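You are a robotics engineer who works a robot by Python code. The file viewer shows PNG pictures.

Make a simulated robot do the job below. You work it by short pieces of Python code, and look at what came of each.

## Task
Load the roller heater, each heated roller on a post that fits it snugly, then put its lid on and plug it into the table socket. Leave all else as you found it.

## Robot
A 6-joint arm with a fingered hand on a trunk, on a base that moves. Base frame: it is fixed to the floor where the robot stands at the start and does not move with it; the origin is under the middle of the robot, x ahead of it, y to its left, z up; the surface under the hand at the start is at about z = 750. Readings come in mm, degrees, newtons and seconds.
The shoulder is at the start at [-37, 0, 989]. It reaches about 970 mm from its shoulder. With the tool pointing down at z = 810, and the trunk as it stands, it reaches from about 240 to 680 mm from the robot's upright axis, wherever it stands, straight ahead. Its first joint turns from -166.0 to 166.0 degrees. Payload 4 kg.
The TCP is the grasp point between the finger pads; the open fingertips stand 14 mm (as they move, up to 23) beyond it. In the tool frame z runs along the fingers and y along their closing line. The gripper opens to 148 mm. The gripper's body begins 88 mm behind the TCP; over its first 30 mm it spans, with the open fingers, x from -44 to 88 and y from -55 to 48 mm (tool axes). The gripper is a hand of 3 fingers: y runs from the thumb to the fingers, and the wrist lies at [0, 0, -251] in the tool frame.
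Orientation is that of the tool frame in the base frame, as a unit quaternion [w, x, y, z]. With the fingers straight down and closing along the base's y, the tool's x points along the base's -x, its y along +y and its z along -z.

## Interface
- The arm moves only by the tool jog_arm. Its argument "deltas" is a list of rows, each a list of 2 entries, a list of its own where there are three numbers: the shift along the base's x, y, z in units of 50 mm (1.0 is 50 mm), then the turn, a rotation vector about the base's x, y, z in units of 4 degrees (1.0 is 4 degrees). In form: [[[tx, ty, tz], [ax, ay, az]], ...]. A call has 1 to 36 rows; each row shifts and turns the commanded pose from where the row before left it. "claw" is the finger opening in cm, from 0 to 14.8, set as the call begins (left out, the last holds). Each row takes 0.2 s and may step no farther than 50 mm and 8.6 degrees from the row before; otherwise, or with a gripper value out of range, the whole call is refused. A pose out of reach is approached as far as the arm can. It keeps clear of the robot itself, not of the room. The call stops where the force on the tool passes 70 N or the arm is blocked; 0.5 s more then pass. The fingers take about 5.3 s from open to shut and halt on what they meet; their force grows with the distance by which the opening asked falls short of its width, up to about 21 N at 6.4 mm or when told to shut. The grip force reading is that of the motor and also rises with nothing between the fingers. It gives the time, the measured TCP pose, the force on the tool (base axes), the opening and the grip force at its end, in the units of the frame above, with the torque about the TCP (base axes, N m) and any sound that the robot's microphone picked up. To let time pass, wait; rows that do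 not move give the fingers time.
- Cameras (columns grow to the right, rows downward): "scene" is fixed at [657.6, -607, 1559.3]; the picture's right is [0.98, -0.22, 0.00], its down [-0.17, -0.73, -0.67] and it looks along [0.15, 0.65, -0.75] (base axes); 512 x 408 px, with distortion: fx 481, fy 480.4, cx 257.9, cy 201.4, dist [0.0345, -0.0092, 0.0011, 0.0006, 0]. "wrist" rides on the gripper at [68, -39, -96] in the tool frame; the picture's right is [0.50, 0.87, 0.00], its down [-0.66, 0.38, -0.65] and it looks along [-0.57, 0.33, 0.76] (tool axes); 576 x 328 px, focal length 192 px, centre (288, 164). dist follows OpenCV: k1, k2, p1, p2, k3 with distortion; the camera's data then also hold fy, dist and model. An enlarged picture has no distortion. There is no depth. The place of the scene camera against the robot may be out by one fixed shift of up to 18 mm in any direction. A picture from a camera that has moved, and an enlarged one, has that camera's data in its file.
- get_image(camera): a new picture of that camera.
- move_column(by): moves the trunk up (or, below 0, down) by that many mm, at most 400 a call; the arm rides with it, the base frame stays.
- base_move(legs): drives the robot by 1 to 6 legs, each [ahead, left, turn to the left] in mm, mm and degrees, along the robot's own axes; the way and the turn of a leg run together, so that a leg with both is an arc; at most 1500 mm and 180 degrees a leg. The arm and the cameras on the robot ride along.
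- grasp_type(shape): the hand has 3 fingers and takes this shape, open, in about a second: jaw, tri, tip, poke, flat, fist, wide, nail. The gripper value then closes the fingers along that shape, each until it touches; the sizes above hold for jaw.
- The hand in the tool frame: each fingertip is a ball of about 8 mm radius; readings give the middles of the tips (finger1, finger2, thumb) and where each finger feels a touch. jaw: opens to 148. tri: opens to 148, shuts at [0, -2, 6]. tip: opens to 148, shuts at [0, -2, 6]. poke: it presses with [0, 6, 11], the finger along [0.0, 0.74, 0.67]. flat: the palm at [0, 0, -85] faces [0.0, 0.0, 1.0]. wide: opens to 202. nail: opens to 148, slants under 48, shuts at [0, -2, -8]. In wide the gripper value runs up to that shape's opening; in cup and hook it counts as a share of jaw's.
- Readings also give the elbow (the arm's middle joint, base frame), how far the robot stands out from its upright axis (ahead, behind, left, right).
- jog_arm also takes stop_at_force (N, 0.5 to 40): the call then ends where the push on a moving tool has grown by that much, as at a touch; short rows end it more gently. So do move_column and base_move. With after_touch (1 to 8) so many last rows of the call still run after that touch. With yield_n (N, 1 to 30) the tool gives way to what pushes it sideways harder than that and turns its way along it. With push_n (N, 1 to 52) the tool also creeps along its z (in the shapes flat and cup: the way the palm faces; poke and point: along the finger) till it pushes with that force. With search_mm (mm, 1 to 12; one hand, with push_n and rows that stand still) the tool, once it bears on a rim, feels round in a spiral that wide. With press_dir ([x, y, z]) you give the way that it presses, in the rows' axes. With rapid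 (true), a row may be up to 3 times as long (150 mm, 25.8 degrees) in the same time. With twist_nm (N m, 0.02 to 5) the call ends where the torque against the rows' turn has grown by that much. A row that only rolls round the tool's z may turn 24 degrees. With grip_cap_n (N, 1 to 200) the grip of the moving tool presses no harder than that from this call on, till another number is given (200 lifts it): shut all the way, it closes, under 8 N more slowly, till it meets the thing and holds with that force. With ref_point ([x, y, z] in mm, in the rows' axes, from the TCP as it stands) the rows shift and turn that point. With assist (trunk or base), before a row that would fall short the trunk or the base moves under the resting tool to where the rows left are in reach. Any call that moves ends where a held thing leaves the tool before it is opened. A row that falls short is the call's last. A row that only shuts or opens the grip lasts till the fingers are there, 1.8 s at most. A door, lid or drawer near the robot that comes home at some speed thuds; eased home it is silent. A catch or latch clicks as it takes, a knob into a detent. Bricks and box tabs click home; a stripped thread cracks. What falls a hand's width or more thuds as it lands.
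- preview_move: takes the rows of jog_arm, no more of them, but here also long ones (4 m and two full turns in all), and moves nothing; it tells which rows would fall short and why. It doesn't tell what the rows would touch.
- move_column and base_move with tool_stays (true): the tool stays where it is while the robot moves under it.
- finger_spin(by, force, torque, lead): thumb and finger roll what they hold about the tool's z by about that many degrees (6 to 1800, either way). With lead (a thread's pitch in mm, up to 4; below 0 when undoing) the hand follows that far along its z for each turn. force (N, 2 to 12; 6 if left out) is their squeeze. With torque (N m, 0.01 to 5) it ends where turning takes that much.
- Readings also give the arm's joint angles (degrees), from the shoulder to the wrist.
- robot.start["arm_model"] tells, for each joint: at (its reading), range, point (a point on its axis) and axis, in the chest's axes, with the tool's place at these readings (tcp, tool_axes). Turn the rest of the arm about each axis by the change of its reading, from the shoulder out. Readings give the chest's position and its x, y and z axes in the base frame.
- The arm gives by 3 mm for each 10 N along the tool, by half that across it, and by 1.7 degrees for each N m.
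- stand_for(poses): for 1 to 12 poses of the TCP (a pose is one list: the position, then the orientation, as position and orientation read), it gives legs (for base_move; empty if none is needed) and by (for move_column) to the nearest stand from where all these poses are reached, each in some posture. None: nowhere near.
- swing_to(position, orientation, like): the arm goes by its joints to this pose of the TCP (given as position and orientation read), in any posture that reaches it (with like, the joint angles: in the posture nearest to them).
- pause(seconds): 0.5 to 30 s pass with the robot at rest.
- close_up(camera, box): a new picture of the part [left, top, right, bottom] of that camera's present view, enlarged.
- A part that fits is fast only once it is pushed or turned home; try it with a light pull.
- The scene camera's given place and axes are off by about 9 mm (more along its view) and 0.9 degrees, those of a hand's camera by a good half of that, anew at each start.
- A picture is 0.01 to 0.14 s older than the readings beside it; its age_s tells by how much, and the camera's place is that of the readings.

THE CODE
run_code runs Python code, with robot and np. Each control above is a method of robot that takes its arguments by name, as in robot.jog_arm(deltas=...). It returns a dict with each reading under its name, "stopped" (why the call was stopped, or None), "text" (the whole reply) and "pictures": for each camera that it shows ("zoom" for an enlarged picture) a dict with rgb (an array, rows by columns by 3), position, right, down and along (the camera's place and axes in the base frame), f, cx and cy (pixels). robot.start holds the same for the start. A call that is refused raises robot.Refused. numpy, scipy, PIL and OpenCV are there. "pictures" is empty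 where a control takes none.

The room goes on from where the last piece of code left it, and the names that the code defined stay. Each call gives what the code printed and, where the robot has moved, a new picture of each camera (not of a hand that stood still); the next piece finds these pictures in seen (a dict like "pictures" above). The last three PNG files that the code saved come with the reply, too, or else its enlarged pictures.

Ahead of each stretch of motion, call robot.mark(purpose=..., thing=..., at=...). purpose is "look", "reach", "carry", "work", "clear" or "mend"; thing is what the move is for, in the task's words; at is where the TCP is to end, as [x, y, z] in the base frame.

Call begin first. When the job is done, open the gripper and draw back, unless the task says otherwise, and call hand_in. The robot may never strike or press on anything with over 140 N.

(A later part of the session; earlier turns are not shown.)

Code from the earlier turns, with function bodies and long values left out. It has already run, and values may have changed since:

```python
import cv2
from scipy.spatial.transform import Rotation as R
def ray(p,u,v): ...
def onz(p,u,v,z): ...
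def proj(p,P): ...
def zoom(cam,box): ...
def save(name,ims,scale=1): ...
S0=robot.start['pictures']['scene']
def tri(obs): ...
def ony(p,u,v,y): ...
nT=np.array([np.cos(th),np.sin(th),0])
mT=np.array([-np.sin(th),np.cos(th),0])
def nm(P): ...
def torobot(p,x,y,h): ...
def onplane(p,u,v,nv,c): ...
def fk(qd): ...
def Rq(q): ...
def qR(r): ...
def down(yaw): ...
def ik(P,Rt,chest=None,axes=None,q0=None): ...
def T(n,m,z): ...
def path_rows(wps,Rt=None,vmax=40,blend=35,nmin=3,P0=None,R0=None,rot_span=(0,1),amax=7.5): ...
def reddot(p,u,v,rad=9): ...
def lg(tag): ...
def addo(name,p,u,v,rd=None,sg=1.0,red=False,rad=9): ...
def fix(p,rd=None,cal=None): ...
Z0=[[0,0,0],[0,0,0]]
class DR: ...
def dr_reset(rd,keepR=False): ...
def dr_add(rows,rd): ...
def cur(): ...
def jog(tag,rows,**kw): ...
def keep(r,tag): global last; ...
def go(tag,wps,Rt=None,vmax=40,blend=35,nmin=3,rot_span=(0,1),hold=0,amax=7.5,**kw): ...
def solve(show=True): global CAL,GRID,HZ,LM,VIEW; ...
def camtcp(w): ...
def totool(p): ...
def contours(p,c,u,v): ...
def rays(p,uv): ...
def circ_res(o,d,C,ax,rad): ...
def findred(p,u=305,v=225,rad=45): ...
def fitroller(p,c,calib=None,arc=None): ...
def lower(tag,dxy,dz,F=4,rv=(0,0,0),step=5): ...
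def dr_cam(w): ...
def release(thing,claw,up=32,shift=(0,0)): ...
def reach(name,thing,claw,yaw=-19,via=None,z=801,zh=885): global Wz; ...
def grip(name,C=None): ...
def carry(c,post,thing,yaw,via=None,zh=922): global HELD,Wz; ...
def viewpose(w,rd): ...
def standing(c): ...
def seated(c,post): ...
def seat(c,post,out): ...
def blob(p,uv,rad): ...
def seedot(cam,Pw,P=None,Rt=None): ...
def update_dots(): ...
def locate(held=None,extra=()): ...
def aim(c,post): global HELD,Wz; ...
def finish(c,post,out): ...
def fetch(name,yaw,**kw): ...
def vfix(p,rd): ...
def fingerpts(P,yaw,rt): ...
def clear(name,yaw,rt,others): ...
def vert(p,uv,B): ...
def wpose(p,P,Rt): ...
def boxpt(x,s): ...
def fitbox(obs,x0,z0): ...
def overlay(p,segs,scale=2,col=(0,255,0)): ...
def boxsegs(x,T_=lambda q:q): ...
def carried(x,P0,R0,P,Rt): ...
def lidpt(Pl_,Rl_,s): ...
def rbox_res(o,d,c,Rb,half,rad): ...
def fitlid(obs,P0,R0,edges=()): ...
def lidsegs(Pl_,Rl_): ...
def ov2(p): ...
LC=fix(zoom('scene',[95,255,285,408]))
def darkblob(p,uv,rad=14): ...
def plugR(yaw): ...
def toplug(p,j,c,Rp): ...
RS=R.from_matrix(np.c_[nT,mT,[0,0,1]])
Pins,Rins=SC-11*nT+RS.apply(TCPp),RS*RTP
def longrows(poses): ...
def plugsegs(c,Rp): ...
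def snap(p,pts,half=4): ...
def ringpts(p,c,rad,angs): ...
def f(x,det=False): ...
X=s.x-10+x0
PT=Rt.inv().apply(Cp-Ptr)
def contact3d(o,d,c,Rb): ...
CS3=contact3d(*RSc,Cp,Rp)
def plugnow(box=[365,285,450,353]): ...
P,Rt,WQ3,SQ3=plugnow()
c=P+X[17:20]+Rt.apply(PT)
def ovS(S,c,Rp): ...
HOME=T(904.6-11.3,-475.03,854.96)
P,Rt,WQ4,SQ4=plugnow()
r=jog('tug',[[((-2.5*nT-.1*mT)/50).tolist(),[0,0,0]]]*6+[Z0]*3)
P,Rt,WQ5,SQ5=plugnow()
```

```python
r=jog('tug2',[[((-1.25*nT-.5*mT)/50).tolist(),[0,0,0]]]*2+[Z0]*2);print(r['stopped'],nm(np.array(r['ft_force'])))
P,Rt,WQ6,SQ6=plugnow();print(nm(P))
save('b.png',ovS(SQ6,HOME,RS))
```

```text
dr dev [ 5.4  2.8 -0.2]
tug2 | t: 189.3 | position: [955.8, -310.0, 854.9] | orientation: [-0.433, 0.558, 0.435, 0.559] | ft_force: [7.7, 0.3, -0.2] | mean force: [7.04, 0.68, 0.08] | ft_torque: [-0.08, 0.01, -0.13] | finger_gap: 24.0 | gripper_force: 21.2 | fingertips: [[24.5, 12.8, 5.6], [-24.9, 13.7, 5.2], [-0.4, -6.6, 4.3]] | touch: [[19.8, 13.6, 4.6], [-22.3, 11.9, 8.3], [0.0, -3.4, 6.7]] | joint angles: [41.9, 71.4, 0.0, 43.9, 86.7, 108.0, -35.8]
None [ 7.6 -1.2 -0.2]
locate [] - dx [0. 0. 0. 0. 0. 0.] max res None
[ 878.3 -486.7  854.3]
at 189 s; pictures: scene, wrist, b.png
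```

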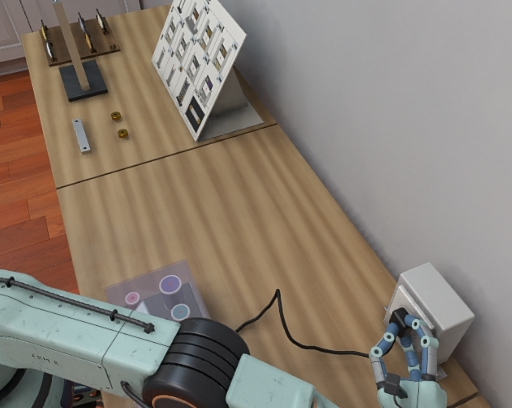

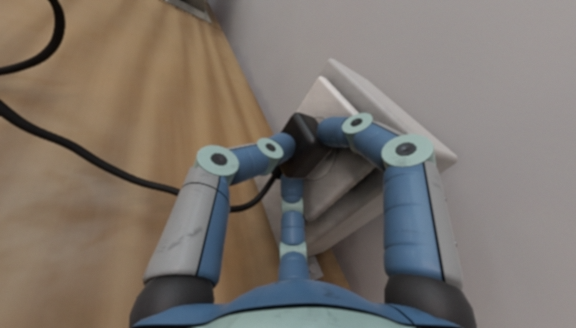

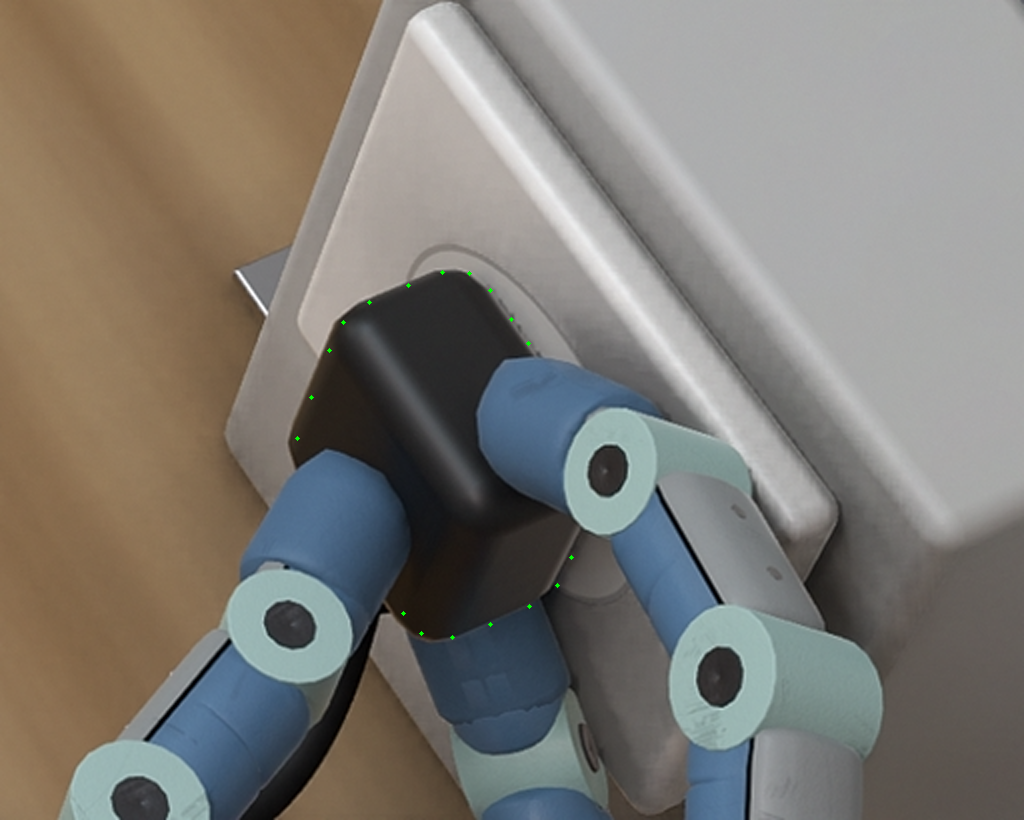

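```python
dr_reset(last);p,Rc=cur();back=Rc.apply([0,0,-1]);E=p+55*back-45*nT+[0,0,85]
robot.mark(purpose='clear',thing='plug',at=E.round(1).tolist())
r=jog('open plug',[Z0]*6+[[((-.5*nT-.7*mT)/50).tolist(),[0,0,0]]]*3,claw=5.6)
assert last['finger_gap']>50
p=cur()[0]
r=go('back',[p+45*back,E],R.from_euler('z',-18,degrees=True)*Rc,vmax=22,blend=18,rot_span=(.25,1))
P,Rt,WQ7,SQ7=plugnow()
save('a.png',zoom('wrist',[200,110,420,240]),2);save('b.png',ovS(SQ7,HOME,RS));save('c.png',zoom('scene',[95,240,400,408]),2)
```

```text
dr dev [-6.5  0.1  1.4]
open plug | t: 197.2 | position: [948.2, -312.2, 856.3] | orientation: [-0.437, 0.557, 0.435, 0.557] | ft_force: [-13.6, 1.8, 1.7] | ft_torque: [0.02, 0.24, 0.11] | finger_gap: 64.9 | gripper_force: 0.1 | fingertips: [[37.9, 24.5, 6.0], [-38.8, 24.7, 5.9], [-0.2, -35.8, 5.3]] | touch: [[41.1, 32.1, 8.9], [-43.4, 31.8, 10.3], -] | joint angles: [42.3, 71.2, 0.0, 44.7, 86.1, 108.8, -36.1]
dr dev [ 0.1 -1.6 -0.8]
back | t: 199.7 | position: [898.1, -373.5, 939.1] | orientation: [-0.34, 0.617, 0.344, 0.62] | ft_force: [0.6, 1.3, -0.7] | ft_torque: [0.0, 0.01, -0.02] | finger_gap: 54.0 | gripper_force: 0.2 | fingertips: [[30.4, 18.4, 5.7], [-31.7, 17.9, 5.9], [-0.2, -35.8, 5.3]] | joint angles: [51.9, 49.5, 0.0, 79.7, 89.8, 102.6, -47.5]
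locate [] - dx [0. 0. 0. 0. 0. 0.] max res None
at 200 s; pictures: scene, wrist, a.png, b.png, c.png
```

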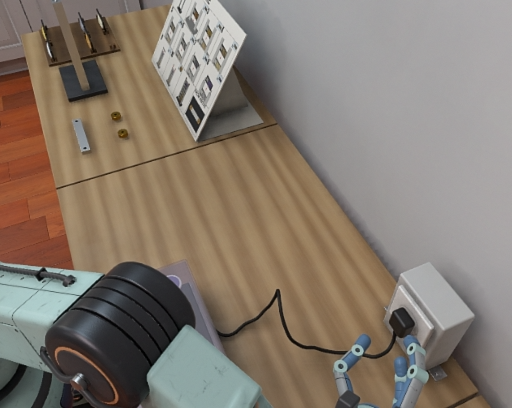

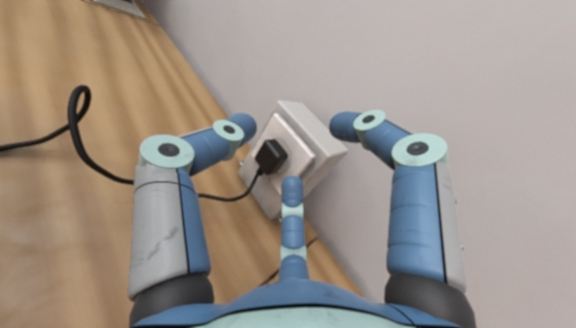

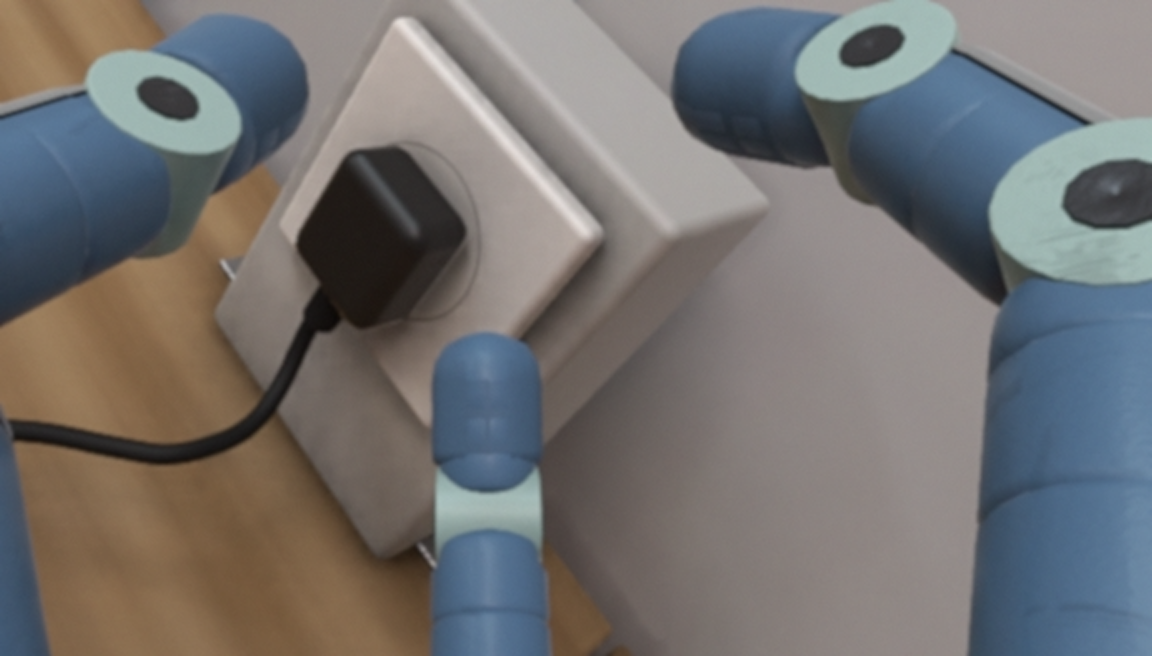

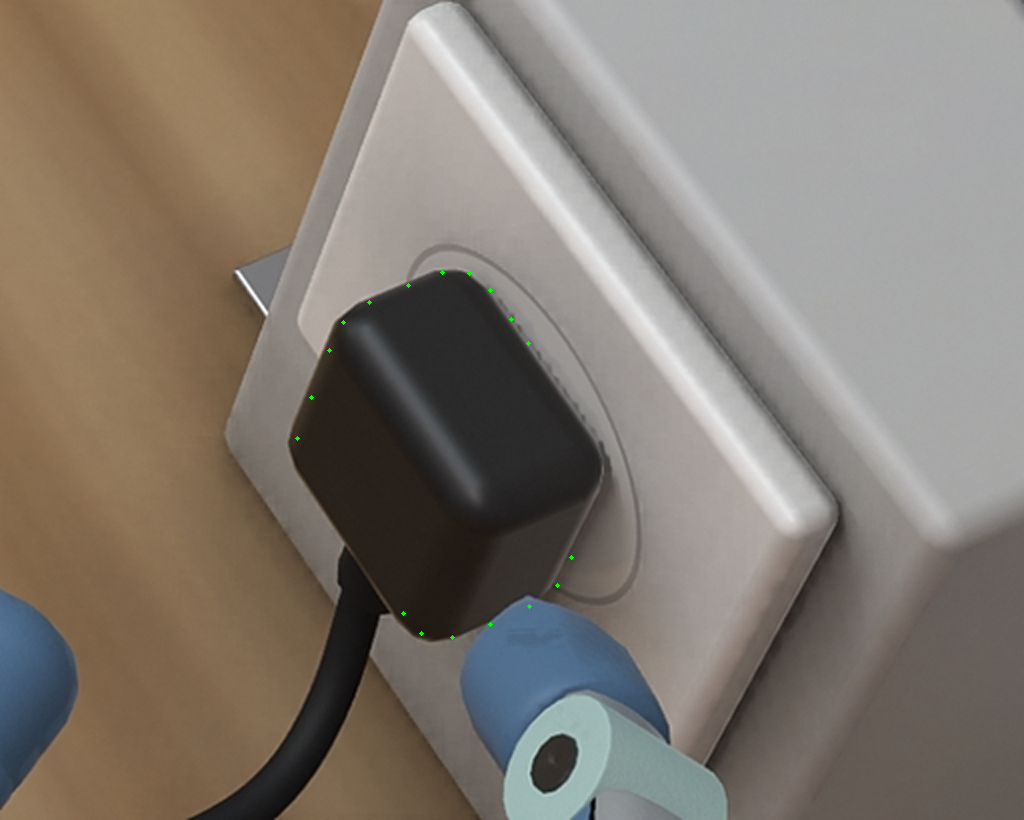

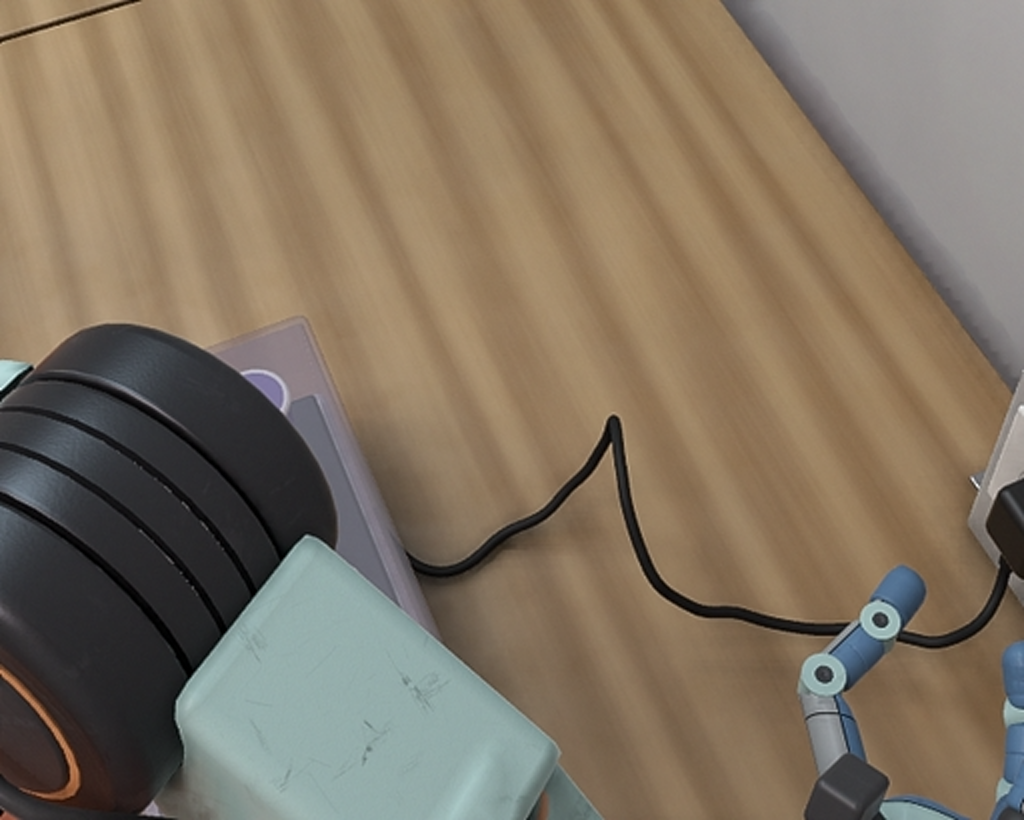

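```python
A_=zoom('scene',[95,255,285,408]);save('a.png',[LC,A_])
F_=robot.get_image(camera='scene')['pictures']['scene'];save('b.png',[S0,F_])
```

```text
at 200 s; pictures: a.png, b.png
```

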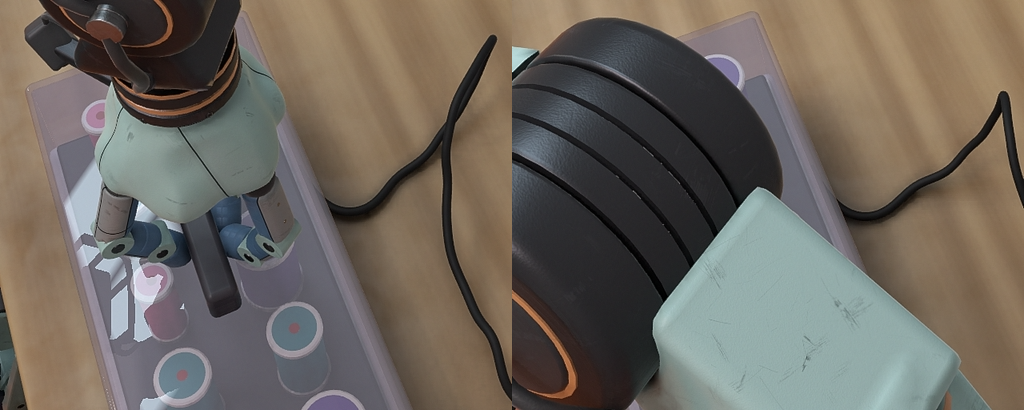

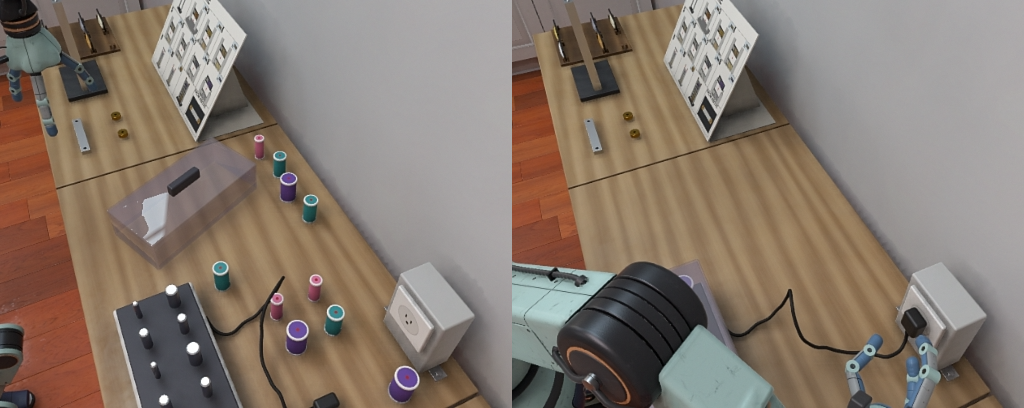

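Request:
hand_in()

```text
Handed in.
```

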